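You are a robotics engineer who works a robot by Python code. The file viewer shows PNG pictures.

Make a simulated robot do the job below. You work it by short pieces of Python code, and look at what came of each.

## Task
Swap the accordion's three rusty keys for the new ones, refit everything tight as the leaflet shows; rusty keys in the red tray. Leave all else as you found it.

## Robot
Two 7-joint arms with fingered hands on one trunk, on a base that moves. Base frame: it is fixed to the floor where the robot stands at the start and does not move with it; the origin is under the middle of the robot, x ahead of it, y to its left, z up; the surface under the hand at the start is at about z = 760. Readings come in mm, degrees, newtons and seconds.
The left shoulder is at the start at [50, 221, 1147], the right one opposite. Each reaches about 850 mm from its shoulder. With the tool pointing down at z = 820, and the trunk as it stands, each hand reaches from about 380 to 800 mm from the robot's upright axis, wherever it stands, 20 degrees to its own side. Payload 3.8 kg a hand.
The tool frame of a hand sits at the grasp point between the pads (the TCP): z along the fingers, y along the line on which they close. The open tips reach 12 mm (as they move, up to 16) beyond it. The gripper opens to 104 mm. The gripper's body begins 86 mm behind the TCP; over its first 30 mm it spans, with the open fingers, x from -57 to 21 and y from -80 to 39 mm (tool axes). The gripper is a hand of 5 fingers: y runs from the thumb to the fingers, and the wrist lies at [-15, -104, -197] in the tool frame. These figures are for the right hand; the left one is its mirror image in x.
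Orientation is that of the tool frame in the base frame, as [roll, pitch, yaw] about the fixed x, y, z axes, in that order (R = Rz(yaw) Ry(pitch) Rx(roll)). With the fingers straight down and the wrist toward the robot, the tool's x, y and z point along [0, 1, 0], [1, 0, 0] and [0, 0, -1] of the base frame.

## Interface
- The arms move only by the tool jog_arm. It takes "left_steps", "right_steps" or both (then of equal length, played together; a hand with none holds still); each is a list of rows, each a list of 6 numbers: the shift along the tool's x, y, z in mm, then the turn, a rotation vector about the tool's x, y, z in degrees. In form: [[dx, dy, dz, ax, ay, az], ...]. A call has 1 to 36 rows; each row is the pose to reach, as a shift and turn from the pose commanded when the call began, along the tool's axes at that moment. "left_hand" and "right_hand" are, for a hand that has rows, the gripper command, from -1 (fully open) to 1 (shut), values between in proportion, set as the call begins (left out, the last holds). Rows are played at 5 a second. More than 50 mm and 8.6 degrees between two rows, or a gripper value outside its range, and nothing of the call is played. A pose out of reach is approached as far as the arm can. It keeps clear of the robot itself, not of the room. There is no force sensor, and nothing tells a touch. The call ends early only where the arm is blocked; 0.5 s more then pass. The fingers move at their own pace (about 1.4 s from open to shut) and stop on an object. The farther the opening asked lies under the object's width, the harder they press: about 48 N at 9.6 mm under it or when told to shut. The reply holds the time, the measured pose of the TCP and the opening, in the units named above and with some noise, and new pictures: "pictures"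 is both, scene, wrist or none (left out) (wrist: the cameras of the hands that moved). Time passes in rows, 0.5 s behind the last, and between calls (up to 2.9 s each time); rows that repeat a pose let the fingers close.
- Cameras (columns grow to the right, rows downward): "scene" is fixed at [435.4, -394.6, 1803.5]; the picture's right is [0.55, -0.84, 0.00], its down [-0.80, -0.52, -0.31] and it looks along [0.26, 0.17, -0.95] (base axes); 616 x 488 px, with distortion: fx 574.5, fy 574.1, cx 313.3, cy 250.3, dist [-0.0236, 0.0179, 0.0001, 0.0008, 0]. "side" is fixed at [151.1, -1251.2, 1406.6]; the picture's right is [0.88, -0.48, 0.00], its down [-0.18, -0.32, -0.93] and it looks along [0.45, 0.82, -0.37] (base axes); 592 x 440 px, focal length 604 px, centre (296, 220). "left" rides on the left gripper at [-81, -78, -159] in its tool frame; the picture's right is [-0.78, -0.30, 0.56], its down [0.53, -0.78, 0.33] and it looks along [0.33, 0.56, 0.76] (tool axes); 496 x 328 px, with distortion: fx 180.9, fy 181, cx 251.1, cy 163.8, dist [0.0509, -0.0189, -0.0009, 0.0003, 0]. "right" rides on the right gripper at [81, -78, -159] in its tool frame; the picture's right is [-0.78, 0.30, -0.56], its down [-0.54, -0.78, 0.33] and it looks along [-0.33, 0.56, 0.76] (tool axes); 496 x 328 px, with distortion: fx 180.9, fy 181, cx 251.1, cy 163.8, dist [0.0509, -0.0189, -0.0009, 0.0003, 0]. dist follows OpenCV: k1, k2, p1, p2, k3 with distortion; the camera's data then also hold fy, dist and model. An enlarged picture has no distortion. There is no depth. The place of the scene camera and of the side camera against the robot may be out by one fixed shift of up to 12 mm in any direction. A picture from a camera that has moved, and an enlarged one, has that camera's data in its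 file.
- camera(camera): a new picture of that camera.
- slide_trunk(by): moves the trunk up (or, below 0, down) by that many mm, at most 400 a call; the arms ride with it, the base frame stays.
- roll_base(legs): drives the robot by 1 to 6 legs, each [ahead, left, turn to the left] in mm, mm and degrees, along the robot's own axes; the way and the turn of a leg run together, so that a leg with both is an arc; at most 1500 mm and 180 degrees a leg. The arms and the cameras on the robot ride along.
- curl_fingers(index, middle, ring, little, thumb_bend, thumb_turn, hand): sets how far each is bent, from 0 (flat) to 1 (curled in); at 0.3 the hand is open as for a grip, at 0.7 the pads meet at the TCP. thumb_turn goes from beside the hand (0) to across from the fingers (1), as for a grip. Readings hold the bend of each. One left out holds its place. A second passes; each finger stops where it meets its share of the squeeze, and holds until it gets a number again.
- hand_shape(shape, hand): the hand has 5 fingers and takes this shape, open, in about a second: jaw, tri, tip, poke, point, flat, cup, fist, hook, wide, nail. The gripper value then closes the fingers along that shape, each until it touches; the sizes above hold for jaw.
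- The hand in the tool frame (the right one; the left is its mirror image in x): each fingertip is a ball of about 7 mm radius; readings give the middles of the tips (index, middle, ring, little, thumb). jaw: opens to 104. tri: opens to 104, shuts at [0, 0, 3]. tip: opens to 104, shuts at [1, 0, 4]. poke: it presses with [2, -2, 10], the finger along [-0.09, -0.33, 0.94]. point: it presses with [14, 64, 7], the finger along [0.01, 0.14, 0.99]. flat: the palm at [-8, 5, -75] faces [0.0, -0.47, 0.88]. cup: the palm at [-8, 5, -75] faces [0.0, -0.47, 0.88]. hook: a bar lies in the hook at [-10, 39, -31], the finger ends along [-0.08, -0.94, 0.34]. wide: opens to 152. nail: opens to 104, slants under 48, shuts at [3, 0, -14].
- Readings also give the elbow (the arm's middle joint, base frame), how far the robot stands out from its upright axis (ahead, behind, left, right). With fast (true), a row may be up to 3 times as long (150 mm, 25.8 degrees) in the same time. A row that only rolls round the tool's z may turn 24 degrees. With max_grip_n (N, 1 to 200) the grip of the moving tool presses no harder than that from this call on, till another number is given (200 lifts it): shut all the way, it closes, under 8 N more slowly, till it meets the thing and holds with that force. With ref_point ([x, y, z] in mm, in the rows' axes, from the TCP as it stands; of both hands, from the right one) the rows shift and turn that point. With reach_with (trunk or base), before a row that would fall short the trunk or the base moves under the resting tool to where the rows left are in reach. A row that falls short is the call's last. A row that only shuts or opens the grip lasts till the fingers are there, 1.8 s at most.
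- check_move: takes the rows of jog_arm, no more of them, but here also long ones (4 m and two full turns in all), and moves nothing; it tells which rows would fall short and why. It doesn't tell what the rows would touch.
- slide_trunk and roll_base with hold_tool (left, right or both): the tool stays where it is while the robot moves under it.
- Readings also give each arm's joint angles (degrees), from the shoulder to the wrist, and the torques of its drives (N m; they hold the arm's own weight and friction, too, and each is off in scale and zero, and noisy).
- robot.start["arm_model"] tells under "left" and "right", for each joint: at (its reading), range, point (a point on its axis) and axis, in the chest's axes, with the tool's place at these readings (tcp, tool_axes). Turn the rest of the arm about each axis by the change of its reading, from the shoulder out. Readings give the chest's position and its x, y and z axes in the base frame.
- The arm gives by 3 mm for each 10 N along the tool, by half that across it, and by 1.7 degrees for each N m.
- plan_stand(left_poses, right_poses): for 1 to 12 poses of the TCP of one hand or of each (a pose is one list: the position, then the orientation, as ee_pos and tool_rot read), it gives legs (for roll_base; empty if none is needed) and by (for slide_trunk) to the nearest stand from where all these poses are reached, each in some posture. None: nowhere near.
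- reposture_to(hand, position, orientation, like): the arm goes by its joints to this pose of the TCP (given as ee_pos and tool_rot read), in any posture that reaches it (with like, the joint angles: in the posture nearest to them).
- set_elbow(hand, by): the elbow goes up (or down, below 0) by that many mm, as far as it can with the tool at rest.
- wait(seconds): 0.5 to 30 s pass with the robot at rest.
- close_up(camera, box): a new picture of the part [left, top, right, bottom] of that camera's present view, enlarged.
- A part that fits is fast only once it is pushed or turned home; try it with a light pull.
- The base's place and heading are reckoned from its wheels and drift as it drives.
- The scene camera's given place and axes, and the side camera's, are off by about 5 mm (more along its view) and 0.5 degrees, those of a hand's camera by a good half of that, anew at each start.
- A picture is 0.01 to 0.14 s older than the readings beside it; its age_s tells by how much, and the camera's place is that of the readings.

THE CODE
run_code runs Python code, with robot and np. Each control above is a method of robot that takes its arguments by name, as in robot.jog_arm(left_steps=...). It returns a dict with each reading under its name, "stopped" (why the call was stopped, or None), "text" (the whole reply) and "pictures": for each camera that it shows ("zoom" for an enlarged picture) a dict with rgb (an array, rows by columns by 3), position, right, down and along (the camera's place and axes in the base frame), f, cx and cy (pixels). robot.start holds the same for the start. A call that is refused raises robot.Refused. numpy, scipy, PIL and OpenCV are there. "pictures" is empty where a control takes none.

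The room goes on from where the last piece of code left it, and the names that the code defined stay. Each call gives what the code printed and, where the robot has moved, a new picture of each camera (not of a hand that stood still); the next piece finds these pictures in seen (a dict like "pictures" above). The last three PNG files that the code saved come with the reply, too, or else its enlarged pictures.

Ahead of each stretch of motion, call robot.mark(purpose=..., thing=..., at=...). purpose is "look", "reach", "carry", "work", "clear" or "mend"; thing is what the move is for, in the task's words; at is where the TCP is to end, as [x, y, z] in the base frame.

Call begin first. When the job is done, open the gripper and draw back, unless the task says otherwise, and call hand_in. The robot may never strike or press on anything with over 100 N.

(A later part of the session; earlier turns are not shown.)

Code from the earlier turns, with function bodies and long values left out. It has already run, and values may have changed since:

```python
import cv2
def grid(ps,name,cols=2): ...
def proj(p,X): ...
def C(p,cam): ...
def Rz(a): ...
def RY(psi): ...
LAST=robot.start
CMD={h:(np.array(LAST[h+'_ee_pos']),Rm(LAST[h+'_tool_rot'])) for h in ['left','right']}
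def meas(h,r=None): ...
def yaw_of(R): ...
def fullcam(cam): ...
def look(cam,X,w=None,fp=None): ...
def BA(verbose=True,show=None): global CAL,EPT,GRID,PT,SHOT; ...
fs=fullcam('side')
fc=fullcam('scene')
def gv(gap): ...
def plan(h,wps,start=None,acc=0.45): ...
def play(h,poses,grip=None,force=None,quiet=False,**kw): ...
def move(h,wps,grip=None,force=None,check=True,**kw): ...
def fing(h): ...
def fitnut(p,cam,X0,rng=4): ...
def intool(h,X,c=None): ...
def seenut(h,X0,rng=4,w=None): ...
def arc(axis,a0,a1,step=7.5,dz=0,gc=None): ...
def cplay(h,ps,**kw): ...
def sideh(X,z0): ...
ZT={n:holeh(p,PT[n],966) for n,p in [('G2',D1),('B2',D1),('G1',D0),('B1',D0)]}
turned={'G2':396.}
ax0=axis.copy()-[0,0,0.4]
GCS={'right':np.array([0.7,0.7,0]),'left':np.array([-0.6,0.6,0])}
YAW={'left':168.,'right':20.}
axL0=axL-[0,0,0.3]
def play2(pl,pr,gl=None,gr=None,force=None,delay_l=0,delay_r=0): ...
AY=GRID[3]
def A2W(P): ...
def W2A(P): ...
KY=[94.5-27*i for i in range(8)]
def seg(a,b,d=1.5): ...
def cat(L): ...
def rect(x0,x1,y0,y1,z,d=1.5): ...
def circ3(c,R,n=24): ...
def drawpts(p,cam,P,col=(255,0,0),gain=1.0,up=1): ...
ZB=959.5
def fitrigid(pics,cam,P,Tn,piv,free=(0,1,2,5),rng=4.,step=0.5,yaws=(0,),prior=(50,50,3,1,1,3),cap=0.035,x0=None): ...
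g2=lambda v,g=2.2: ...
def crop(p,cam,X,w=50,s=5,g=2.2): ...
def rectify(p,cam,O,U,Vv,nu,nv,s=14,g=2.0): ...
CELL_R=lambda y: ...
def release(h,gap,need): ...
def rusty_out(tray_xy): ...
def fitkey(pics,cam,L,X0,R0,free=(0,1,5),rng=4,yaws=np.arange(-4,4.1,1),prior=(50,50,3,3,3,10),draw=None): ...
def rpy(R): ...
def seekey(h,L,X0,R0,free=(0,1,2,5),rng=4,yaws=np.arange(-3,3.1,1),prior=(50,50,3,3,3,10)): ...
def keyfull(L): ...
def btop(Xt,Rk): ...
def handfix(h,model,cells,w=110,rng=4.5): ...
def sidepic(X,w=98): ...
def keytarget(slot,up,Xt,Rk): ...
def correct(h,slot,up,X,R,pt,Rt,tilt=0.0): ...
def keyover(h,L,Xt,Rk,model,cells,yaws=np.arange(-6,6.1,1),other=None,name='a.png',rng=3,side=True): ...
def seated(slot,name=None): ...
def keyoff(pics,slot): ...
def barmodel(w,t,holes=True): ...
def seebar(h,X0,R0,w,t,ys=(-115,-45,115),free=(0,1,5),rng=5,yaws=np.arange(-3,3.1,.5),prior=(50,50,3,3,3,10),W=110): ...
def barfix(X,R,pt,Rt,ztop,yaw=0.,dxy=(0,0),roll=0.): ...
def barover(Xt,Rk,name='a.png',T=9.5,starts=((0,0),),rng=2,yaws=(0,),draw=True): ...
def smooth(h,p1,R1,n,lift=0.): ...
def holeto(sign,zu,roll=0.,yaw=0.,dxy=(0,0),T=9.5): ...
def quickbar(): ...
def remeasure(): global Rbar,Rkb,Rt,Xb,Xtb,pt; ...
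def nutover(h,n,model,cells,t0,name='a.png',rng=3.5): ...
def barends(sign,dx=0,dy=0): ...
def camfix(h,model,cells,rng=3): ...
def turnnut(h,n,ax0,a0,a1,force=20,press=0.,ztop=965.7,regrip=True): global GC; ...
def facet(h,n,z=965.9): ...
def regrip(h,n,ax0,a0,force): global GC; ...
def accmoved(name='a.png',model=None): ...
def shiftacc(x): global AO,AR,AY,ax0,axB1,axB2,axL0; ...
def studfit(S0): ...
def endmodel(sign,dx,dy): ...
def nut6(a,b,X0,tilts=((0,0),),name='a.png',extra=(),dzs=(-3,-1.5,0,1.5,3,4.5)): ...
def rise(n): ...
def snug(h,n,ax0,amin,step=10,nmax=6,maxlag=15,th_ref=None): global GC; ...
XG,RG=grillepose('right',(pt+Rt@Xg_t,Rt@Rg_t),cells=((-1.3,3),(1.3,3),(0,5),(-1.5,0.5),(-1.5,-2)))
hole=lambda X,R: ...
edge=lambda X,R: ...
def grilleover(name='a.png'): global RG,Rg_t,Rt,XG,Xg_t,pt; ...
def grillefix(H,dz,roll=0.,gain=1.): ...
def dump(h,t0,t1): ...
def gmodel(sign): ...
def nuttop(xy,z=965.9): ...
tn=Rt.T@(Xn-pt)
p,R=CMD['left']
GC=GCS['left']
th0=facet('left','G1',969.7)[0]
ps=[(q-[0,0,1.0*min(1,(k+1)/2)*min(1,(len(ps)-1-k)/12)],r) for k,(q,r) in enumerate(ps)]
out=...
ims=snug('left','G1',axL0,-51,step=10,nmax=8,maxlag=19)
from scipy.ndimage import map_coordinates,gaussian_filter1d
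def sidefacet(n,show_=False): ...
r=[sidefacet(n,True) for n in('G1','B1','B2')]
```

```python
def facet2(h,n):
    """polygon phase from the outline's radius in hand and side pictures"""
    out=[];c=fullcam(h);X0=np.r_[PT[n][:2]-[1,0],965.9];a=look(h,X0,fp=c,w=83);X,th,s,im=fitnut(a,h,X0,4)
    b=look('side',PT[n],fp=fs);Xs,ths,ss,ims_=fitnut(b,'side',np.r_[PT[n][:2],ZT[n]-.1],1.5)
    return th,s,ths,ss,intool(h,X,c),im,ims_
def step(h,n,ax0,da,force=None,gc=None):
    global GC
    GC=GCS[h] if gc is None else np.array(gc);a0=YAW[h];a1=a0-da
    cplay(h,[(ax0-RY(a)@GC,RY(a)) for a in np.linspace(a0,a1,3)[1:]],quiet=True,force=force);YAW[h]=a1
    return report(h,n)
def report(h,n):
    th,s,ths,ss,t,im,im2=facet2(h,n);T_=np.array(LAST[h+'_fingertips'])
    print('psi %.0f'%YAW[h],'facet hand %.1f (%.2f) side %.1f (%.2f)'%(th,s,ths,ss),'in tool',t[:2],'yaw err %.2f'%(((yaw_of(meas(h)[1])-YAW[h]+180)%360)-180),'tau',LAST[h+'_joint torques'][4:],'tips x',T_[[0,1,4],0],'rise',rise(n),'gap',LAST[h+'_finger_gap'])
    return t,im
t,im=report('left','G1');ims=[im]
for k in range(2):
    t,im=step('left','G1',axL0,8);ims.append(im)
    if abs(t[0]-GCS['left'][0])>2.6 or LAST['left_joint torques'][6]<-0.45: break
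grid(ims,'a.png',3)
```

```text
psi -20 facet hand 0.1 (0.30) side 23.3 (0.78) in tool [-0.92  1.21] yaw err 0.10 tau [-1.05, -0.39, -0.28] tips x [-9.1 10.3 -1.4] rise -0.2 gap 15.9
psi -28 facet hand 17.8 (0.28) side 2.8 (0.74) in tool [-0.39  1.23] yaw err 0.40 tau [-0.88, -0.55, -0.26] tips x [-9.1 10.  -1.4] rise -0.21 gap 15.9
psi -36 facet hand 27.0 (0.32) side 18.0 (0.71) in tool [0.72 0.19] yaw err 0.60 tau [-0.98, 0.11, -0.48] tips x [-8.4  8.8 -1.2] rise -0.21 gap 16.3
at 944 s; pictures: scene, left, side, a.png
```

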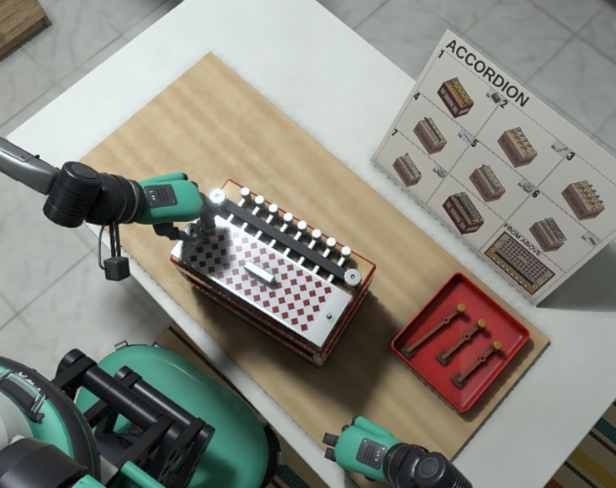

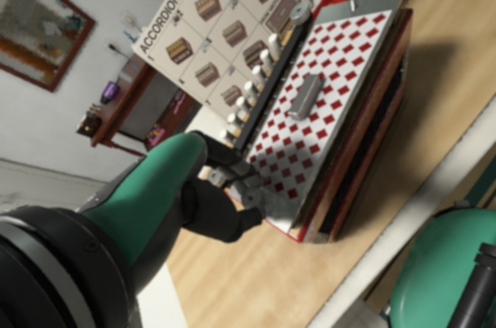

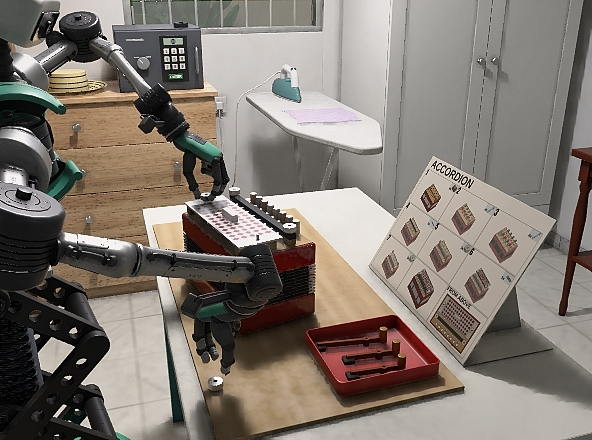

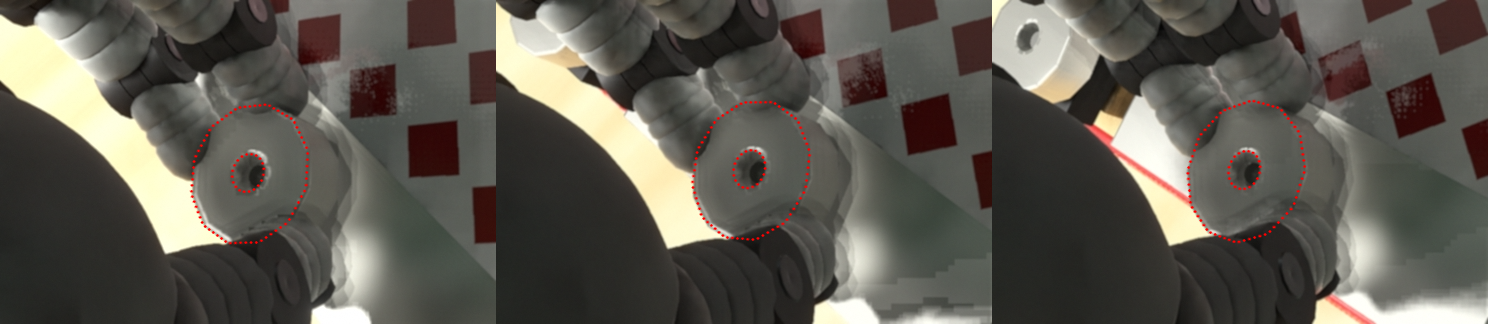

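```python
def rectnut(h,n):
    c=fullcam(h);X0=np.r_[PT[n][:2]-[1,0],965.9];a=look(h,X0,fp=c,w=60);X,th,s,im=fitnut(a,h,X0,4);q=C(a,h)
    g=np.arange(-17,17,.07);xx,yy=np.meshgrid(g,-g);U=proj(q,X+np.c_[xx.ravel(),yy.ravel(),0*xx.ravel()])
    im=cv2.remap(a['rgb'],U[:,0].reshape(xx.shape).astype(np.float32),U[:,1].reshape(xx.shape).astype(np.float32),cv2.INTER_CUBIC)
    l=cv2.createCLAHE(4,(3,3)).apply(cv2.cvtColor(im,cv2.COLOR_RGB2GRAY));im=np.dstack([l]*3).copy()
    for k in range(12):
        d=np.array([np.cos(np.radians(30*k)),-np.sin(np.radians(30*k))]);cv2.line(im,tuple(((17+13.3*d)/.07).astype(int).tolist()),tuple(((17+14.5*d)/.07).astype(int).tolist()),(255,0,0),1)
    return im
ims=[rectnut('left','G1')]
play('left',[CMD['left']],force=30,quiet=True);report('left','G1');ims.append(rectnut('left','G1'))
t,im=step('left','G1',axL0,8);ims.append(rectnut('left','G1'))
grid(ims,'a.png',3)
```

```text
psi -36 facet hand 25.8 (0.31) side 18.6 (0.71) in tool [0.92 0.01] yaw err 0.60 tau [-0.95, 0.35, -0.47] tips x [-8.4  6.9 -1.2] rise -0.2 gap 15.8
psi -44 facet hand 15.3 (0.28) side 21.7 (0.64) in tool [1.15 0.32] yaw err 0.60 tau [-0.85, 0.12, -0.54] tips x [-8.4  6.9 -1.2] rise -0.21 gap 15.0
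at 945 s; pictures: scene, left, side, a.png
```

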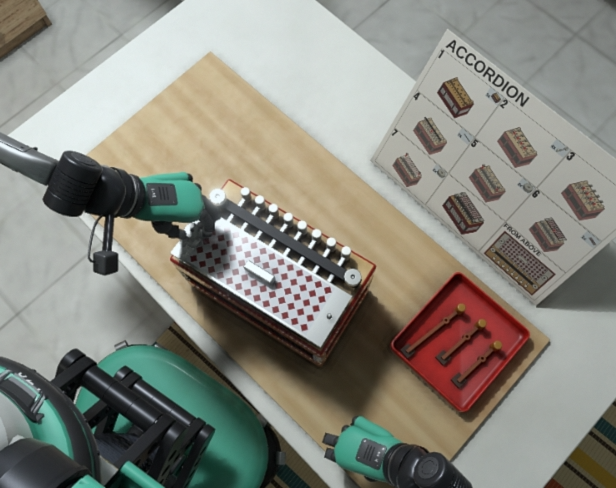

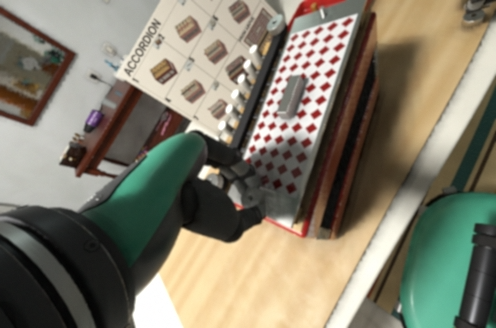

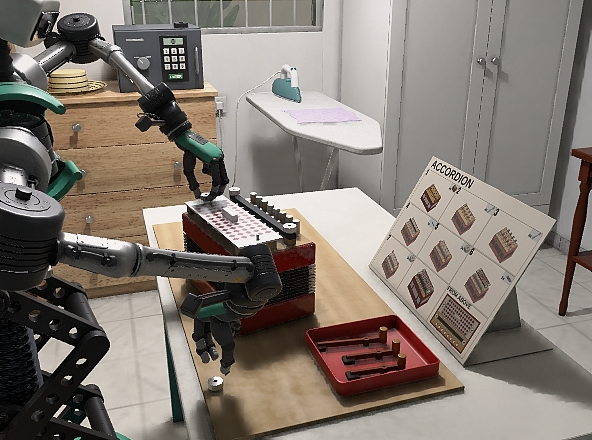

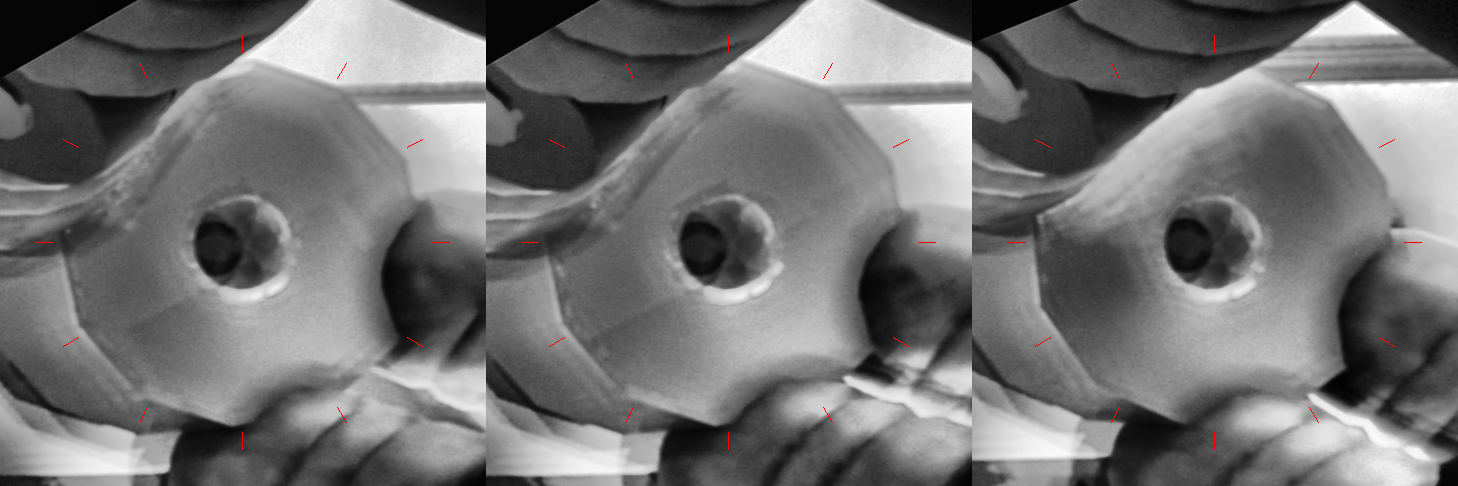

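```python
release('left',36,46)
NR=seenut('right',np.r_[PT['pG2'][:2],782.0],rng=6)
p,R=CMD['left'];endL=np.array([620.,170.,1040.])
pl=plan('left',[(p+[0,0,28],R,14),(np.array([605,10,1025.]),RY(-25),36,8.2),(endL,RY(-5),40,8.2)])
pr_,Rr_=CMD['right'];tr=pr_+Rr_@(NR[2]-np.array(GCS['right'])-[0,0,-0.3])
pr=plan('right',[(tr+[0,0,14],Rr_,8),(tr,Rr_,5)])
robot.mark(purpose='reach',thing='grille nut (right)',at=list(tr))
play2(pl,pr,gr=gv(38),force=12)
NR=seenut('right',NR[0],rng=3);print({n:rise(n) for n in('G1','B1','B2')})
MA=cat([gmodel(1),gmodel(-1)]+[circ3([32,KY[i],ZB-1],7.3,24) for i in range(8)]);accmoved('b.png',MA)
grid([NR[3]],'a.png',1)
```

```text
released: tips apart 50.8 t 946.6
nut [ 439.58 -463.64  782.  ] facet 6.5 score 0.65 in tool [ 3.88  3.98 39.71]
left pos [ 623.7  170.4 1036.6] yaw -5.10 err [ 3.7  0.4 -3.4] [ 0.1  -0.01 -0.1 ] gap 37.3 stopped None t 949.2
right pos [ 440.8 -464.3  781.2] yaw 100.20 err [ 2.5  -1.98 -0.79] [-0.21  0.06  0.2 ] gap 37.1 stopped None t 949.2
nut [ 440.5  -464.72  782.  ] facet 6.2 score 0.73 in tool [ 0.74 -0.25 -1.65]
{'G1': np.float64(-0.21), 'B1': np.float64(-0.11), 'B2': np.float64(-0.29)}
accordion shift [-0.87 -0.94] yaw -0.19 score 0.67
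at 949 s; pictures: scene, right, left, side, b.png, a.png
```

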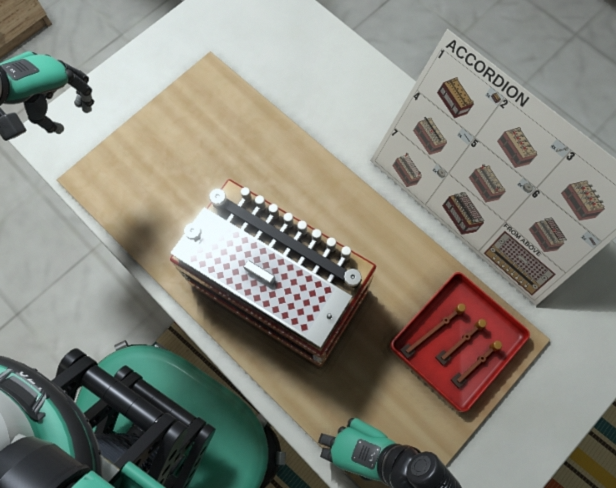

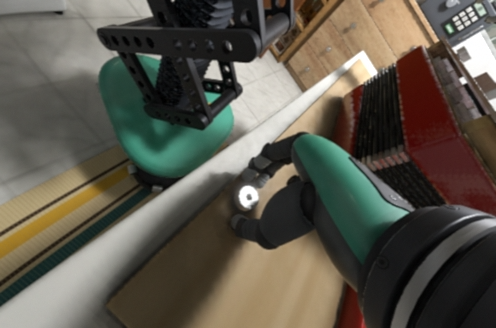

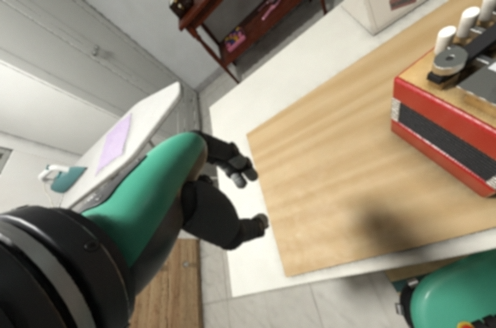

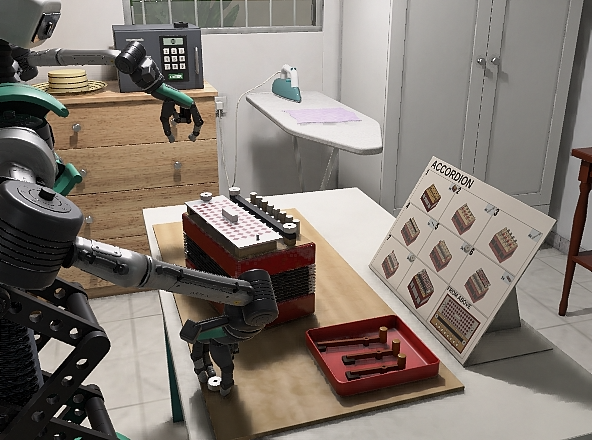

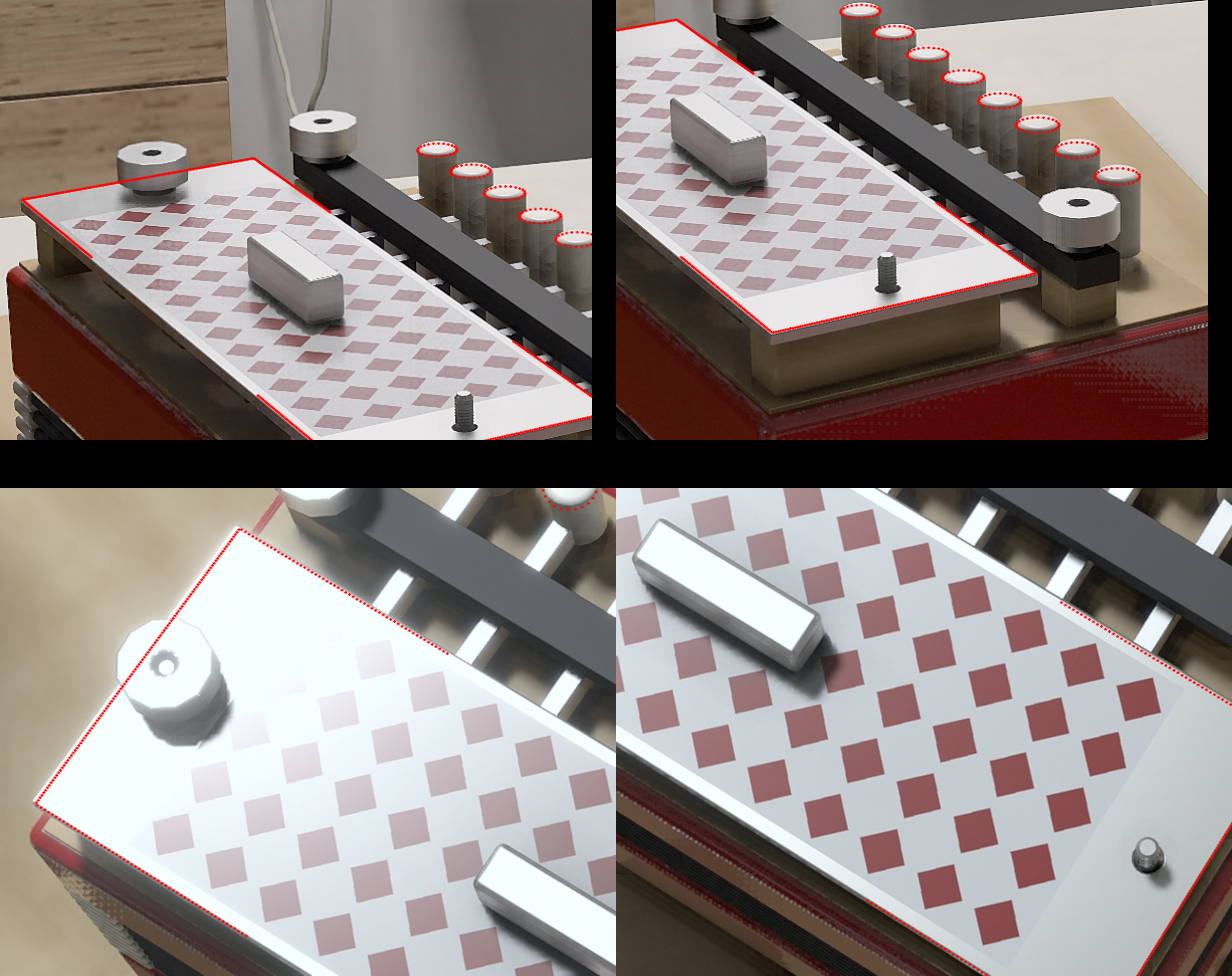

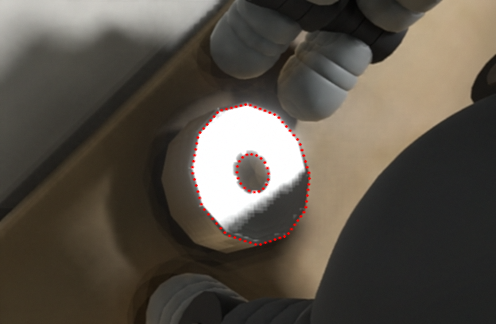

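```python
S0=A2W([-68,-125,962.6]);d,l,im=studfit(S0);print('stud',d,l)
v=np.array([.88,-.48]);S=S0+np.r_[d+v*(l-d@v)*0.5,0]
ps=[]
for y in(112,-112):
    q=look('scene',XG+RG@[0,y,0],fp=fc,w=102);q['cam']='scene';ps.append(q)
ps.append(sidepic(XG+RG@[0,-115,0]));X0=np.r_[XG[:2],951.8];R0=Rz(rpy(RG)[2]);Pq,Tq=rect(-45.5,45.5,-137.5,137.5,0,2)
x,s,fn,Rr=fitrigid(ps,'id',X0+Pq@R0.T,Tq@R0.T,X0.copy(),free=(0,1,5),rng=2,yaws=(-.3,0,.3));print('grille moved',x,s)
Gc=W2A(X0+x[:3]);gy=rpy(Rr@R0)[2]-AY
play('right',[CMD['right']],grip=1.0,force=12,quiet=True);fing('right')
p,R=CMD['right'];RT=RY(150);pT=ax0+[0,0,16.0]-RT@np.array([1.5,0.5,0])
robot.mark(purpose='carry',thing='grille nut (right)',at=list(pT))
move('right',[(p+[0,0,25],R,16),(np.array([475,-470,930.]),RY(118),42,8.2),(np.array([540,-420,1000.]),RY(136),42,8.2),(pT+[-10,-16,20],RT,36,8.2),(pT+[0,0,10],RT,16),(pT,RT,8)])
MG2=cat([gmodel(-1),nuttop((-0.5,-125.5))]+[circ3([32,KY[i],ZB-1],7.3,30) for i in(5,6,7)]+[seg([-8.6,-137.8,z],[7.4,-137.8,z],.5) for z in(951.8,942)])
CG2=[[-68,-130,952],[-5,-120,955]]
pt,Rt,lf,pics=camfix('right',MG2,CG2)
X0=pt+Rt@[1.5,0.5,-2.5];a=lf(X0,w=60);b=sidepic(X0,w=98)
Xn,Rn,foot=nut6(a,b,X0,extra=[drawpts(q,'id',A2W(MG2[0]),gain=1.1,up=1.4) for q in pics]);print('in tool',Rt.T@(Xn-pt))
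```

```text
stud [-0.19  0.11] -0.8955078125000001
grille moved [-1.01 -0.7   0.    0.    0.   -0.36] 0.7776034039430554
right tri tips [[8.9, 15.9, 3.7], [-8.7, 14.6, 2.5], [-25.3, -6.1, -57.9], [-36.0, -8.0, -64.7], [0.7, -17.6, 1.8]] bend [0.63, 0.65, 0.96, 0.98, 0.61, 1.0] elbow [204.2, -584.5, 1141.7] q [99.9, 99.8, -124.3, 107.1, 119.8, -66.9, -108.4] tau [3.1, -1.14, 5.82, 0.94, 0.57, -0.39, 0.04]
right pos [ 593.9 -321.4  981.1] yaw 150.10 err [ 3.49 -0.84 -1.75] [-0.31  0.06  0.1 ] gap 17.3 stopped None t 953.8
camera fix [-1.88  0.04 -1.92  0.    0.    0.2 ] score 0.52 TCP [ 593.72 -321.66  982.55] true-cmd [ 3.3  -1.09 -0.3 ]
nut top [ 592.36 -322.26  982.71] axis [-0.03 -0.04  1.  ] tilt 2.8 | top off stud [-1.12 -0.48] foot off stud [-0.69  0.04  6.13] score 0.63
in tool [ 1.21  0.87 -0.16]
at 954 s; pictures: scene, right, side, a.png
```

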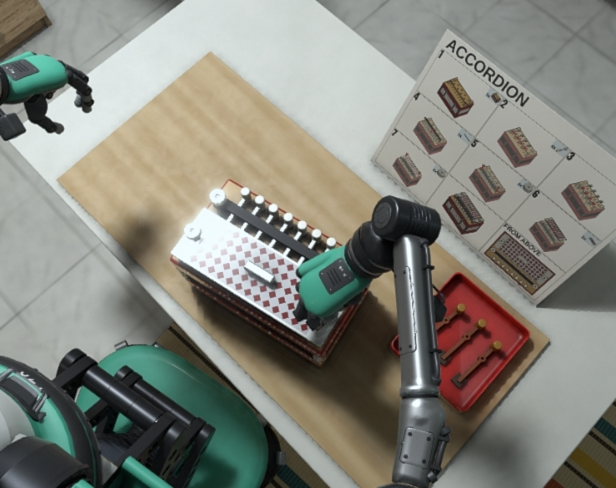

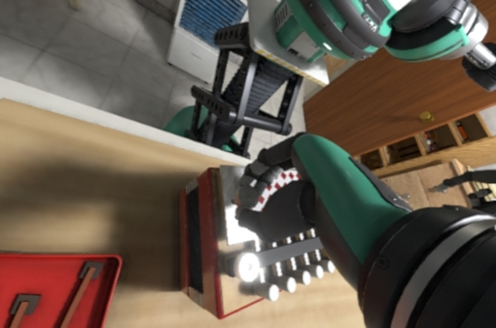

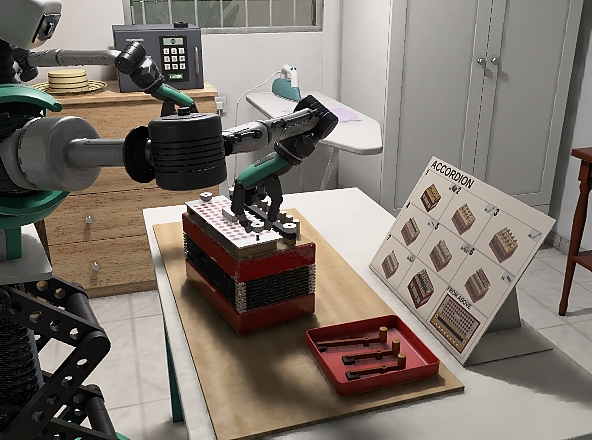

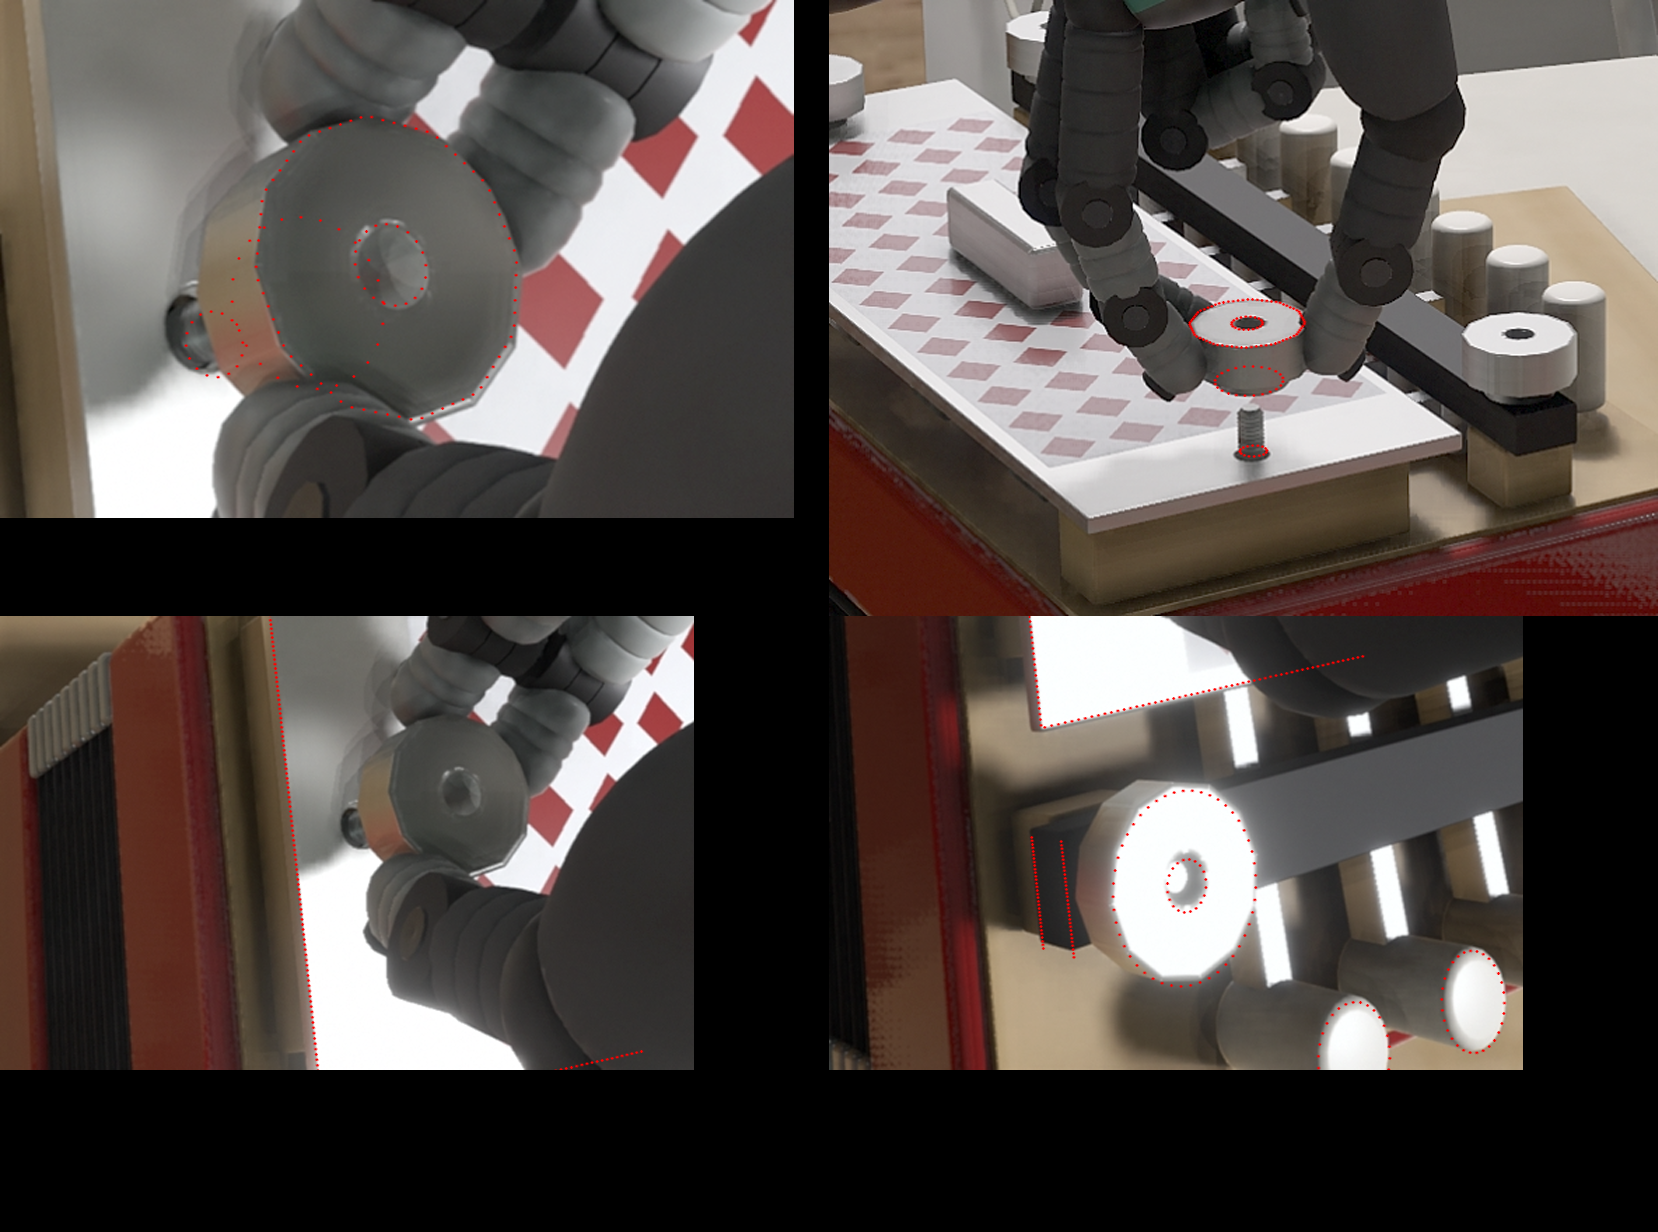

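```python
p,R=CMD['right'];q=p+[0.25,-0.1,-9.0]
robot.mark(purpose='carry',thing='grille nut',at=list(map(float,q)))
move('right',[(p+[0.25,-0.1,-3],R,3),(q,R,3)])
pt,Rt,lf,pics=camfix('right',MG2,CG2); X0=pt+Rt@tn; a=lf(X0,w=60); b=sidepic(X0,w=98)
X,Rn,foot=nut6(a,b,X0,dzs=(-1.5,0,1.5,3))
print('expected top',X0,'in tool',Rt.T@(X-pt),LAST['right_finger_gap'],LAST['right_joint torques'])
```

```text
right pos [ 592.8 -322.   972.5] yaw 150.10 err [ 2.14 -1.34 -1.35] [-0.31  0.06  0.1 ] gap 16.9 stopped None t 955.8
camera fix [-1.2   0.27 -1.01  0.    0.    0.06] score 0.47 TCP [ 593.29 -322.17  974.09] true-cmd [ 2.63 -1.51  0.24]
nut top [ 591.97 -322.63  973.72] axis [-0.02 -0.02  1.  ] tilt 1.3 | top off stud [-1.51 -0.85] foot off stud [-1.29 -0.63 -2.88] score 0.59
expected top [ 593.23 -320.72  974.37] in tool [1.06 0.92 0.38] 16.9 [12.23, -1.75, 7.3, -1.6, 0.47, -0.3, -0.05]
at 956 s; pictures: scene, right, side, a.png
```

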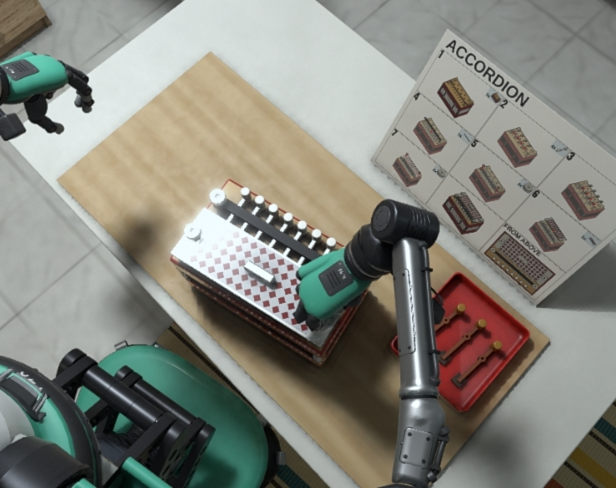

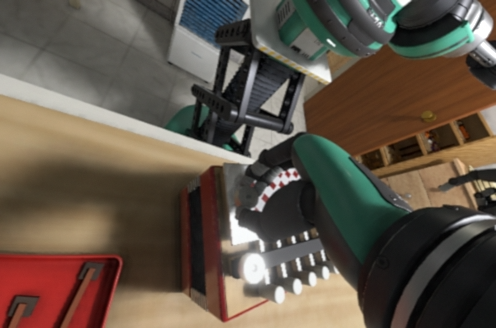

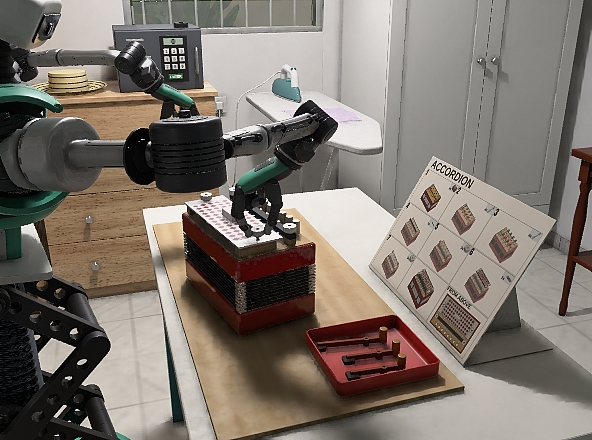

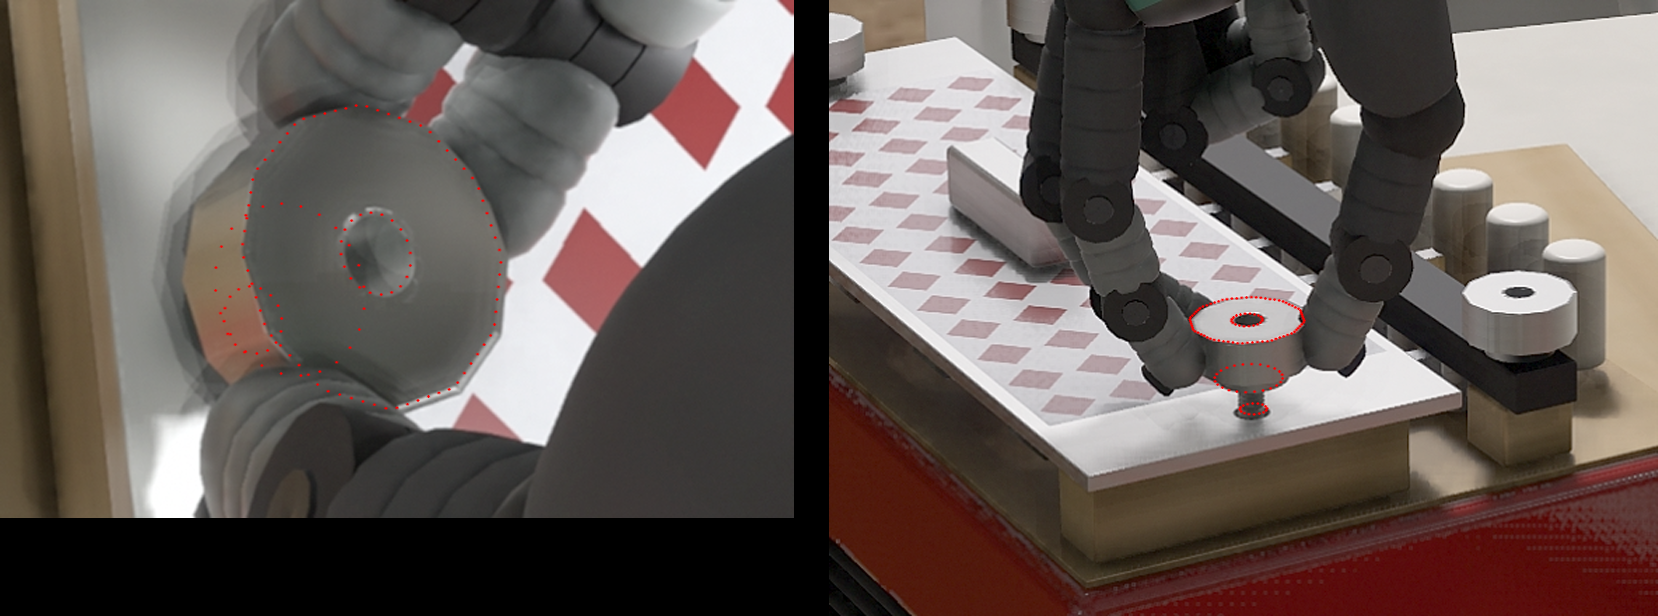

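```python
p,R=CMD['right'];q=p+[-0.1,-0.1,-3.6]
robot.mark(purpose='carry',thing='grille nut',at=list(map(float,q)))
move('right',[(q,R,2)])
pt,Rt,lf,pics=camfix('right',MG2,CG2); X0=pt+Rt@tn; a=lf(X0,w=60); b=sidepic(X0,w=98)
X,Rn,foot=nut6(a,b,X0,dzs=(-1.5,0,1.5,3))
turned['G2']=1440
print('expected top',X0,'in tool',Rt.T@(X-pt),LAST['right_finger_gap'],LAST['right_joint torques'],'rise',rise('G2'),CMD['right'][0])
```

```text
right pos [ 593.3 -322.2  969.3] yaw 150.10 err [ 2.74 -1.44 -0.95] [-0.26  0.15  0.1 ] gap 16.9 stopped None t 956.6
camera fix [-1.62 -0.56 -0.58  0.    0.    0.25] score 0.47 TCP [ 593.22 -321.97  970.35] true-cmd [ 2.66 -1.21  0.1 ]
nut top [ 591.84 -322.68  970.08] axis [-0.01 -0.01  1.  ] tilt 0.9 | top off stud [-1.64 -0.9 ] foot off stud [-1.53 -0.72 -6.52] score 0.59
expected top [ 593.16 -320.52  970.63] in tool [1.3  0.84 0.28] 16.9 [12.67, -1.7, 7.57, -1.89, 0.38, -0.17, -0.06] rise 3.91 [ 590.56 -320.76  970.25]
at 957 s; pictures: scene, right, side, a.png
```

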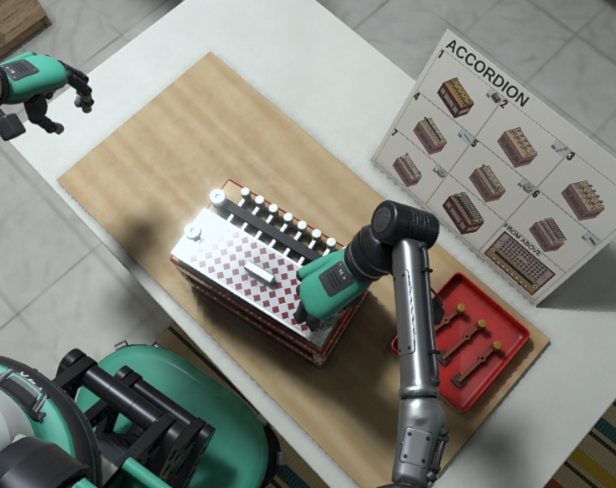

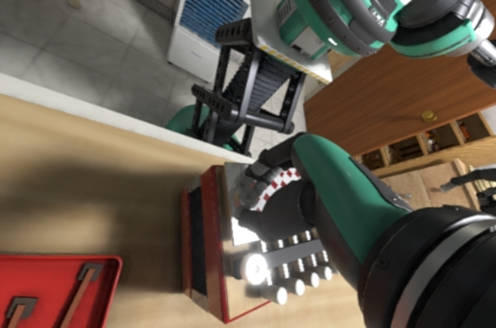

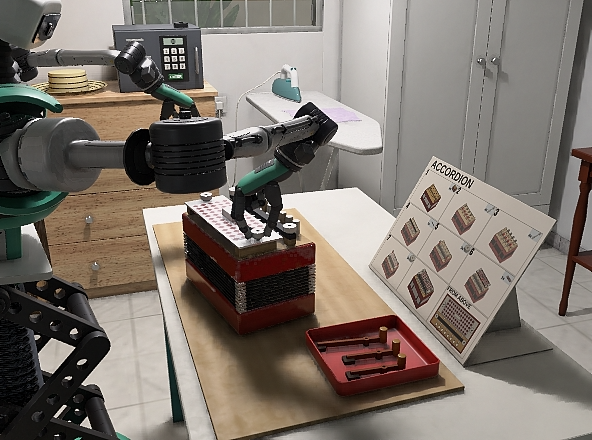

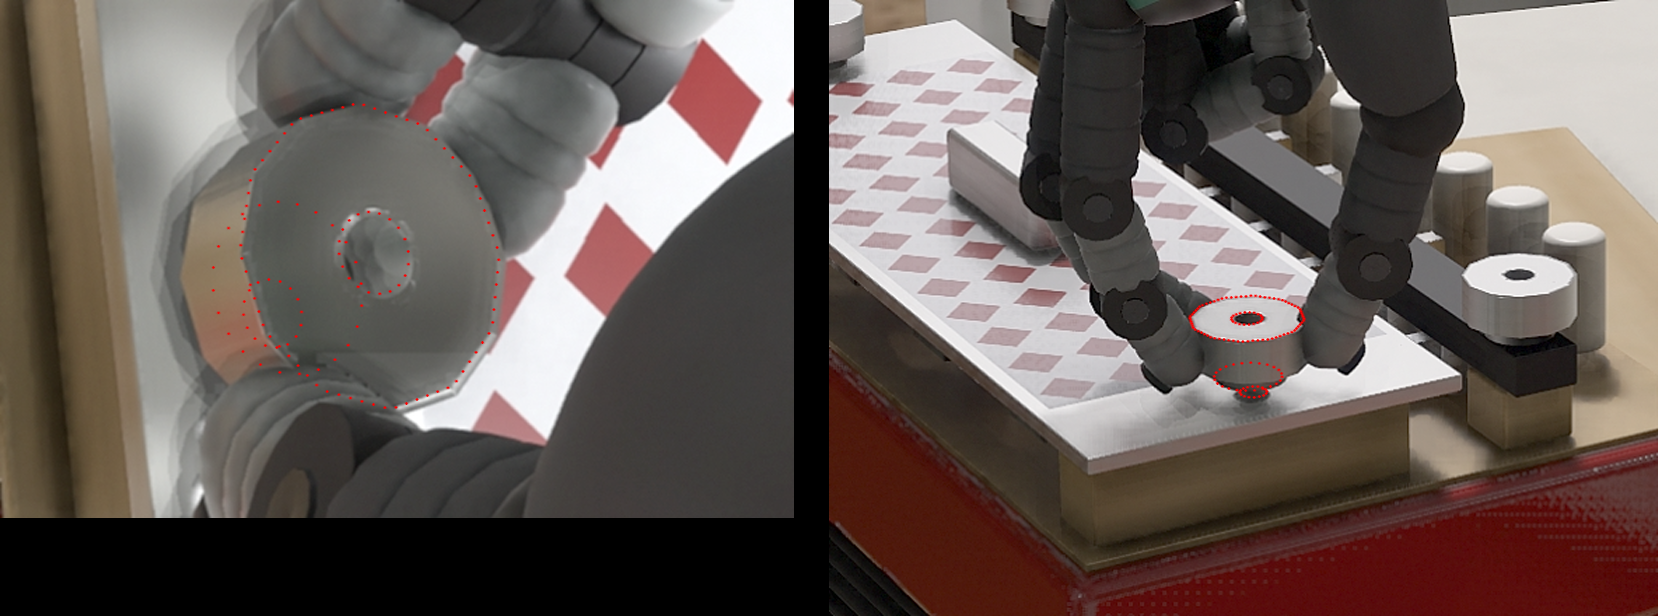

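```python
robot.mark(purpose='work',thing='grille nut',at=list(map(float,ax0)))
YAW['right']=150;turned['G2']=1440;GC=GCS['right']
ps=arc(ax0+[0,0,3.9],150,-90,step=7.6,dz=-240/360,gc=np.array([1.0,0.75,0]))
ps=[(q-[0,0,1.0*min(1,(len(ps)-1-k)/12)],r) for k,(q,r) in enumerate(ps)]
cplay('right',ps,grip=1.0,force=16);YAW['right']=-90;turned['G2']-=240
X,th,t,im=seenut('right',np.r_[PT['G2'][:2],965.7+turned['G2']/360])
print('rise',rise('G2'),LAST['right_joint torques'])
b=sidepic(np.r_[PT['G2'][:2],966],w=98)
grid([im,b['rgb']],'a.png',2)
```

```text
right pos [ 589.1 -322.6  969.3] yaw -89.60 err [ 0.87 -1.74 -0.79] [-0.3  0.2  0.4] gap 16.6 stopped None t 963.7
nut [ 591.62 -322.45  969.03] facet 6.8 score 0.45 in tool [ 1.46 -0.15 -1.06]
rise None [12.33, -2.0, 6.95, -3.14, -1.18, -0.71, 0.19]
at 964 s; pictures: scene, right, side, a.png
```

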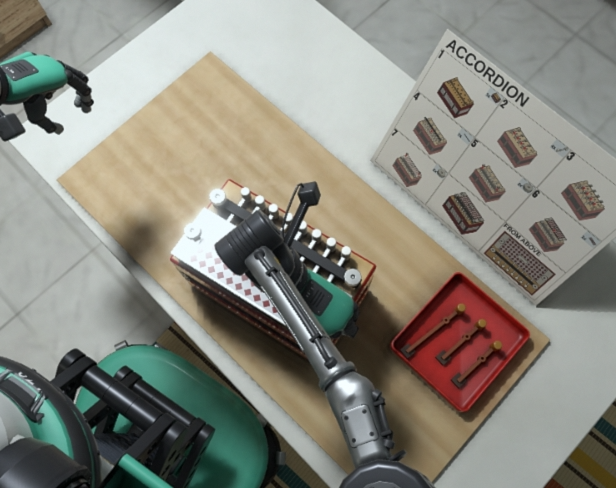

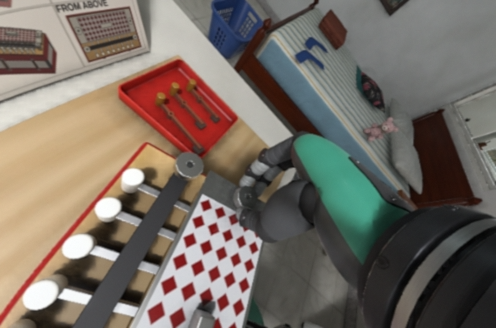

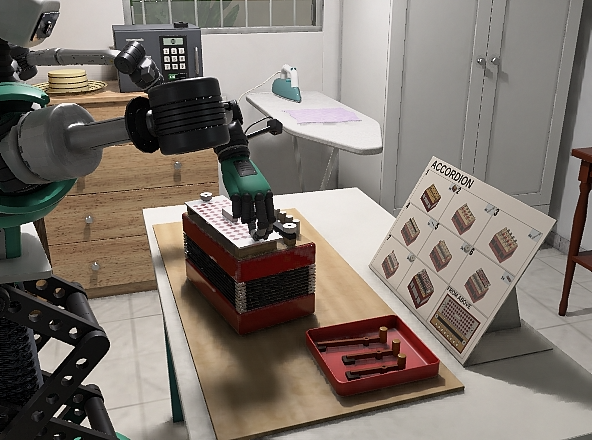

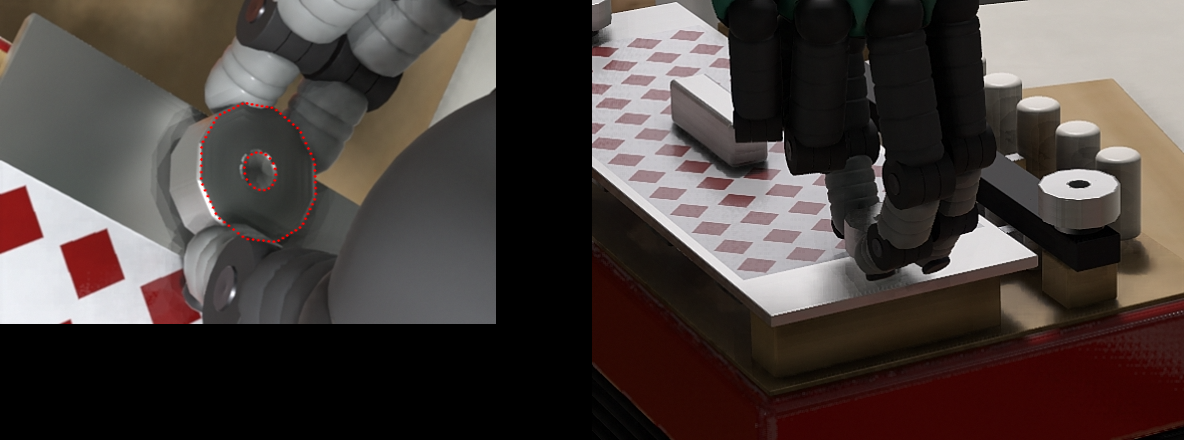

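```python
robot.mark(purpose='work',thing='grille nut',at=list(map(float,ax0)))
ims=turnnut('right','G2',ax0,150,-90,force=16,press=0.5)
print(LAST['right_joint torques'])
grid(ims,'a.png',3)
```

```text
nut [ 592.15 -322.37  969.03] facet 5.2 score 0.50 in tool [-0.3  -0.46 -1.09]
nut [ 590.1  -321.97  969.03] facet 3.5 score 0.40 in tool [0.61 2.16 1.05]
   before: rise 3.28 expected 3.33
nut [ 591.37 -322.74  968.37] facet 11.6 score 0.43 in tool [ 0.26 -0.23 -0.94]
G2 turned 960 facet lag 8.2 gap 16.9 t 978.0
[11.59, -1.73, 6.41, -2.31, -0.71, -0.54, 0.12]
at 978 s; pictures: scene, side, a.png
```

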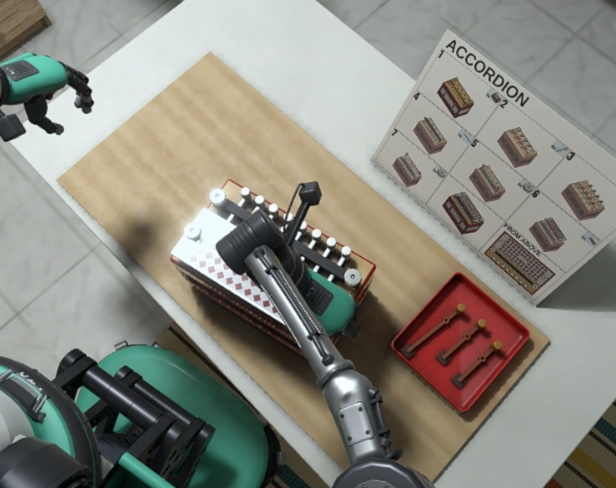

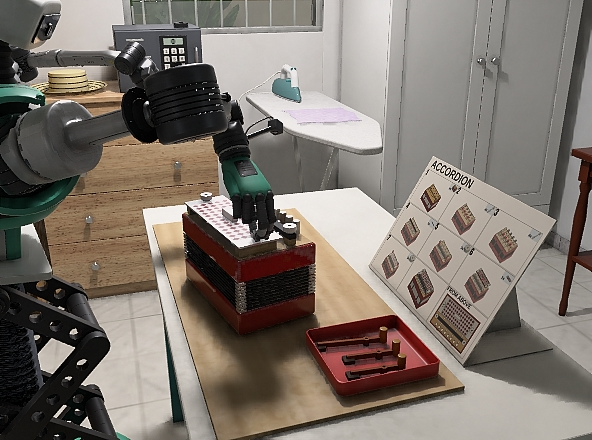

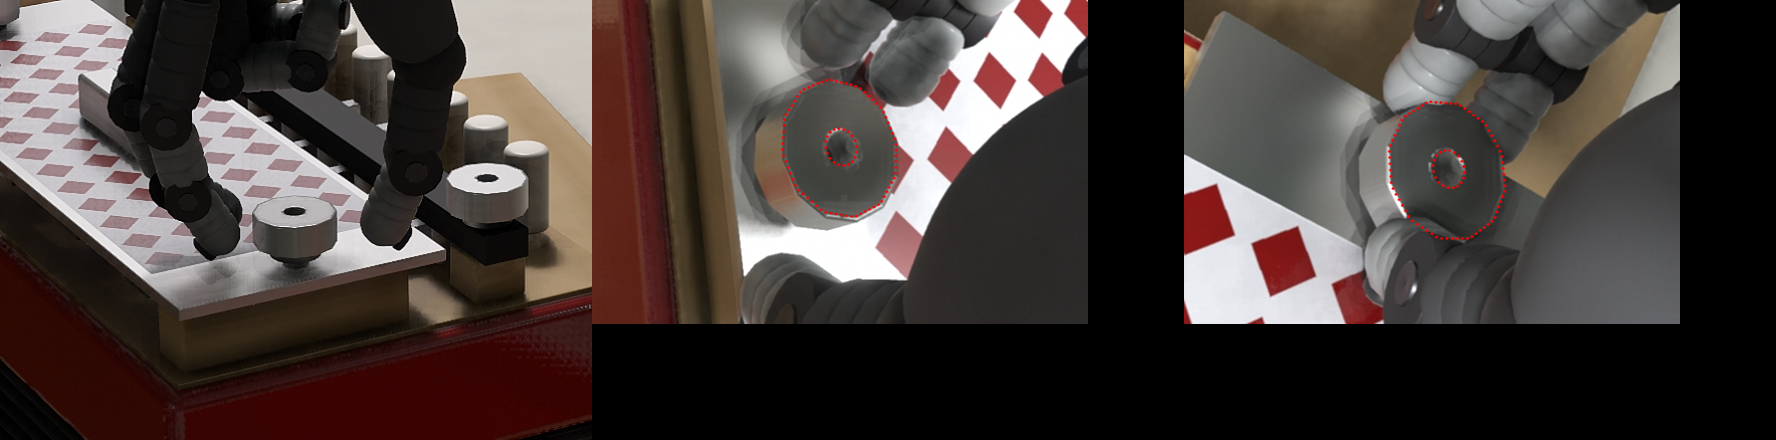

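```python
robot.mark(purpose='work',thing='grille nut',at=list(map(float,ax0)))
allim=[]
for k in range(3):
    ims=turnnut('right','G2',ax0,150,-90,force=16)
    print(LAST['right_joint torques']);allim+=ims
grid(allim,'a.png',3)
```

```text
nut [ 591.83 -322.75  968.37] facet 8.8 score 0.53 in tool [-0.61 -0.15 -1.39]
nut [ 590.57 -323.63  968.37] facet 8.7 score 0.40 in tool [ 1.16  1.24 -0.98]
   before: rise 2.62 expected 2.67
nut [ 590.32 -324.25  967.7 ] facet 18.9 score 0.45 in tool [-0.74  0.43  0.28]
G2 turned 720 facet lag 10.2 gap 16.6 t 992.1
[9.94, -2.5, 6.46, -1.45, 0.03, -0.15, -0.01]
nut [ 590.4  -324.51  967.7 ] facet 21.2 score 0.48 in tool [-1.24  1.21 -0.06]
nut [ 590.2  -322.07  967.7 ] facet 22.0 score 0.39 in tool [ 1.23  1.46 -0.31]
   before: rise 2.0 expected 2.00
nut [ 591.8  -322.16  967.03] facet 28.4 score 0.43 in tool [ 0.05 -0.06 -1.01]
G2 turned 480 facet lag 6.4 gap 16.7 t 1006.5
[11.09, -1.7, 6.16, -1.99, -0.36, -0.54, 0.04]
nut [ 590.46 -323.68  967.03] facet 27.9 score 0.51 in tool [-0.63  0.38 -0.78]
nut [ 590.7  -321.68  967.03] facet 26.1 score 0.39 in tool [1.22 1.52 0.24]
   before: rise 1.35 expected 1.33
nut [ 590.24 -324.21  966.37] facet 25.4 score 0.46 in tool [0.84 0.52 0.38]
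G2 turned 240 facet lag -0.7 gap 15.6 t 1020.9
[11.86, -2.7, 7.03, -3.13, -1.53, -0.17, 0.34]
at 1021 s; pictures: scene, side, a.png
```

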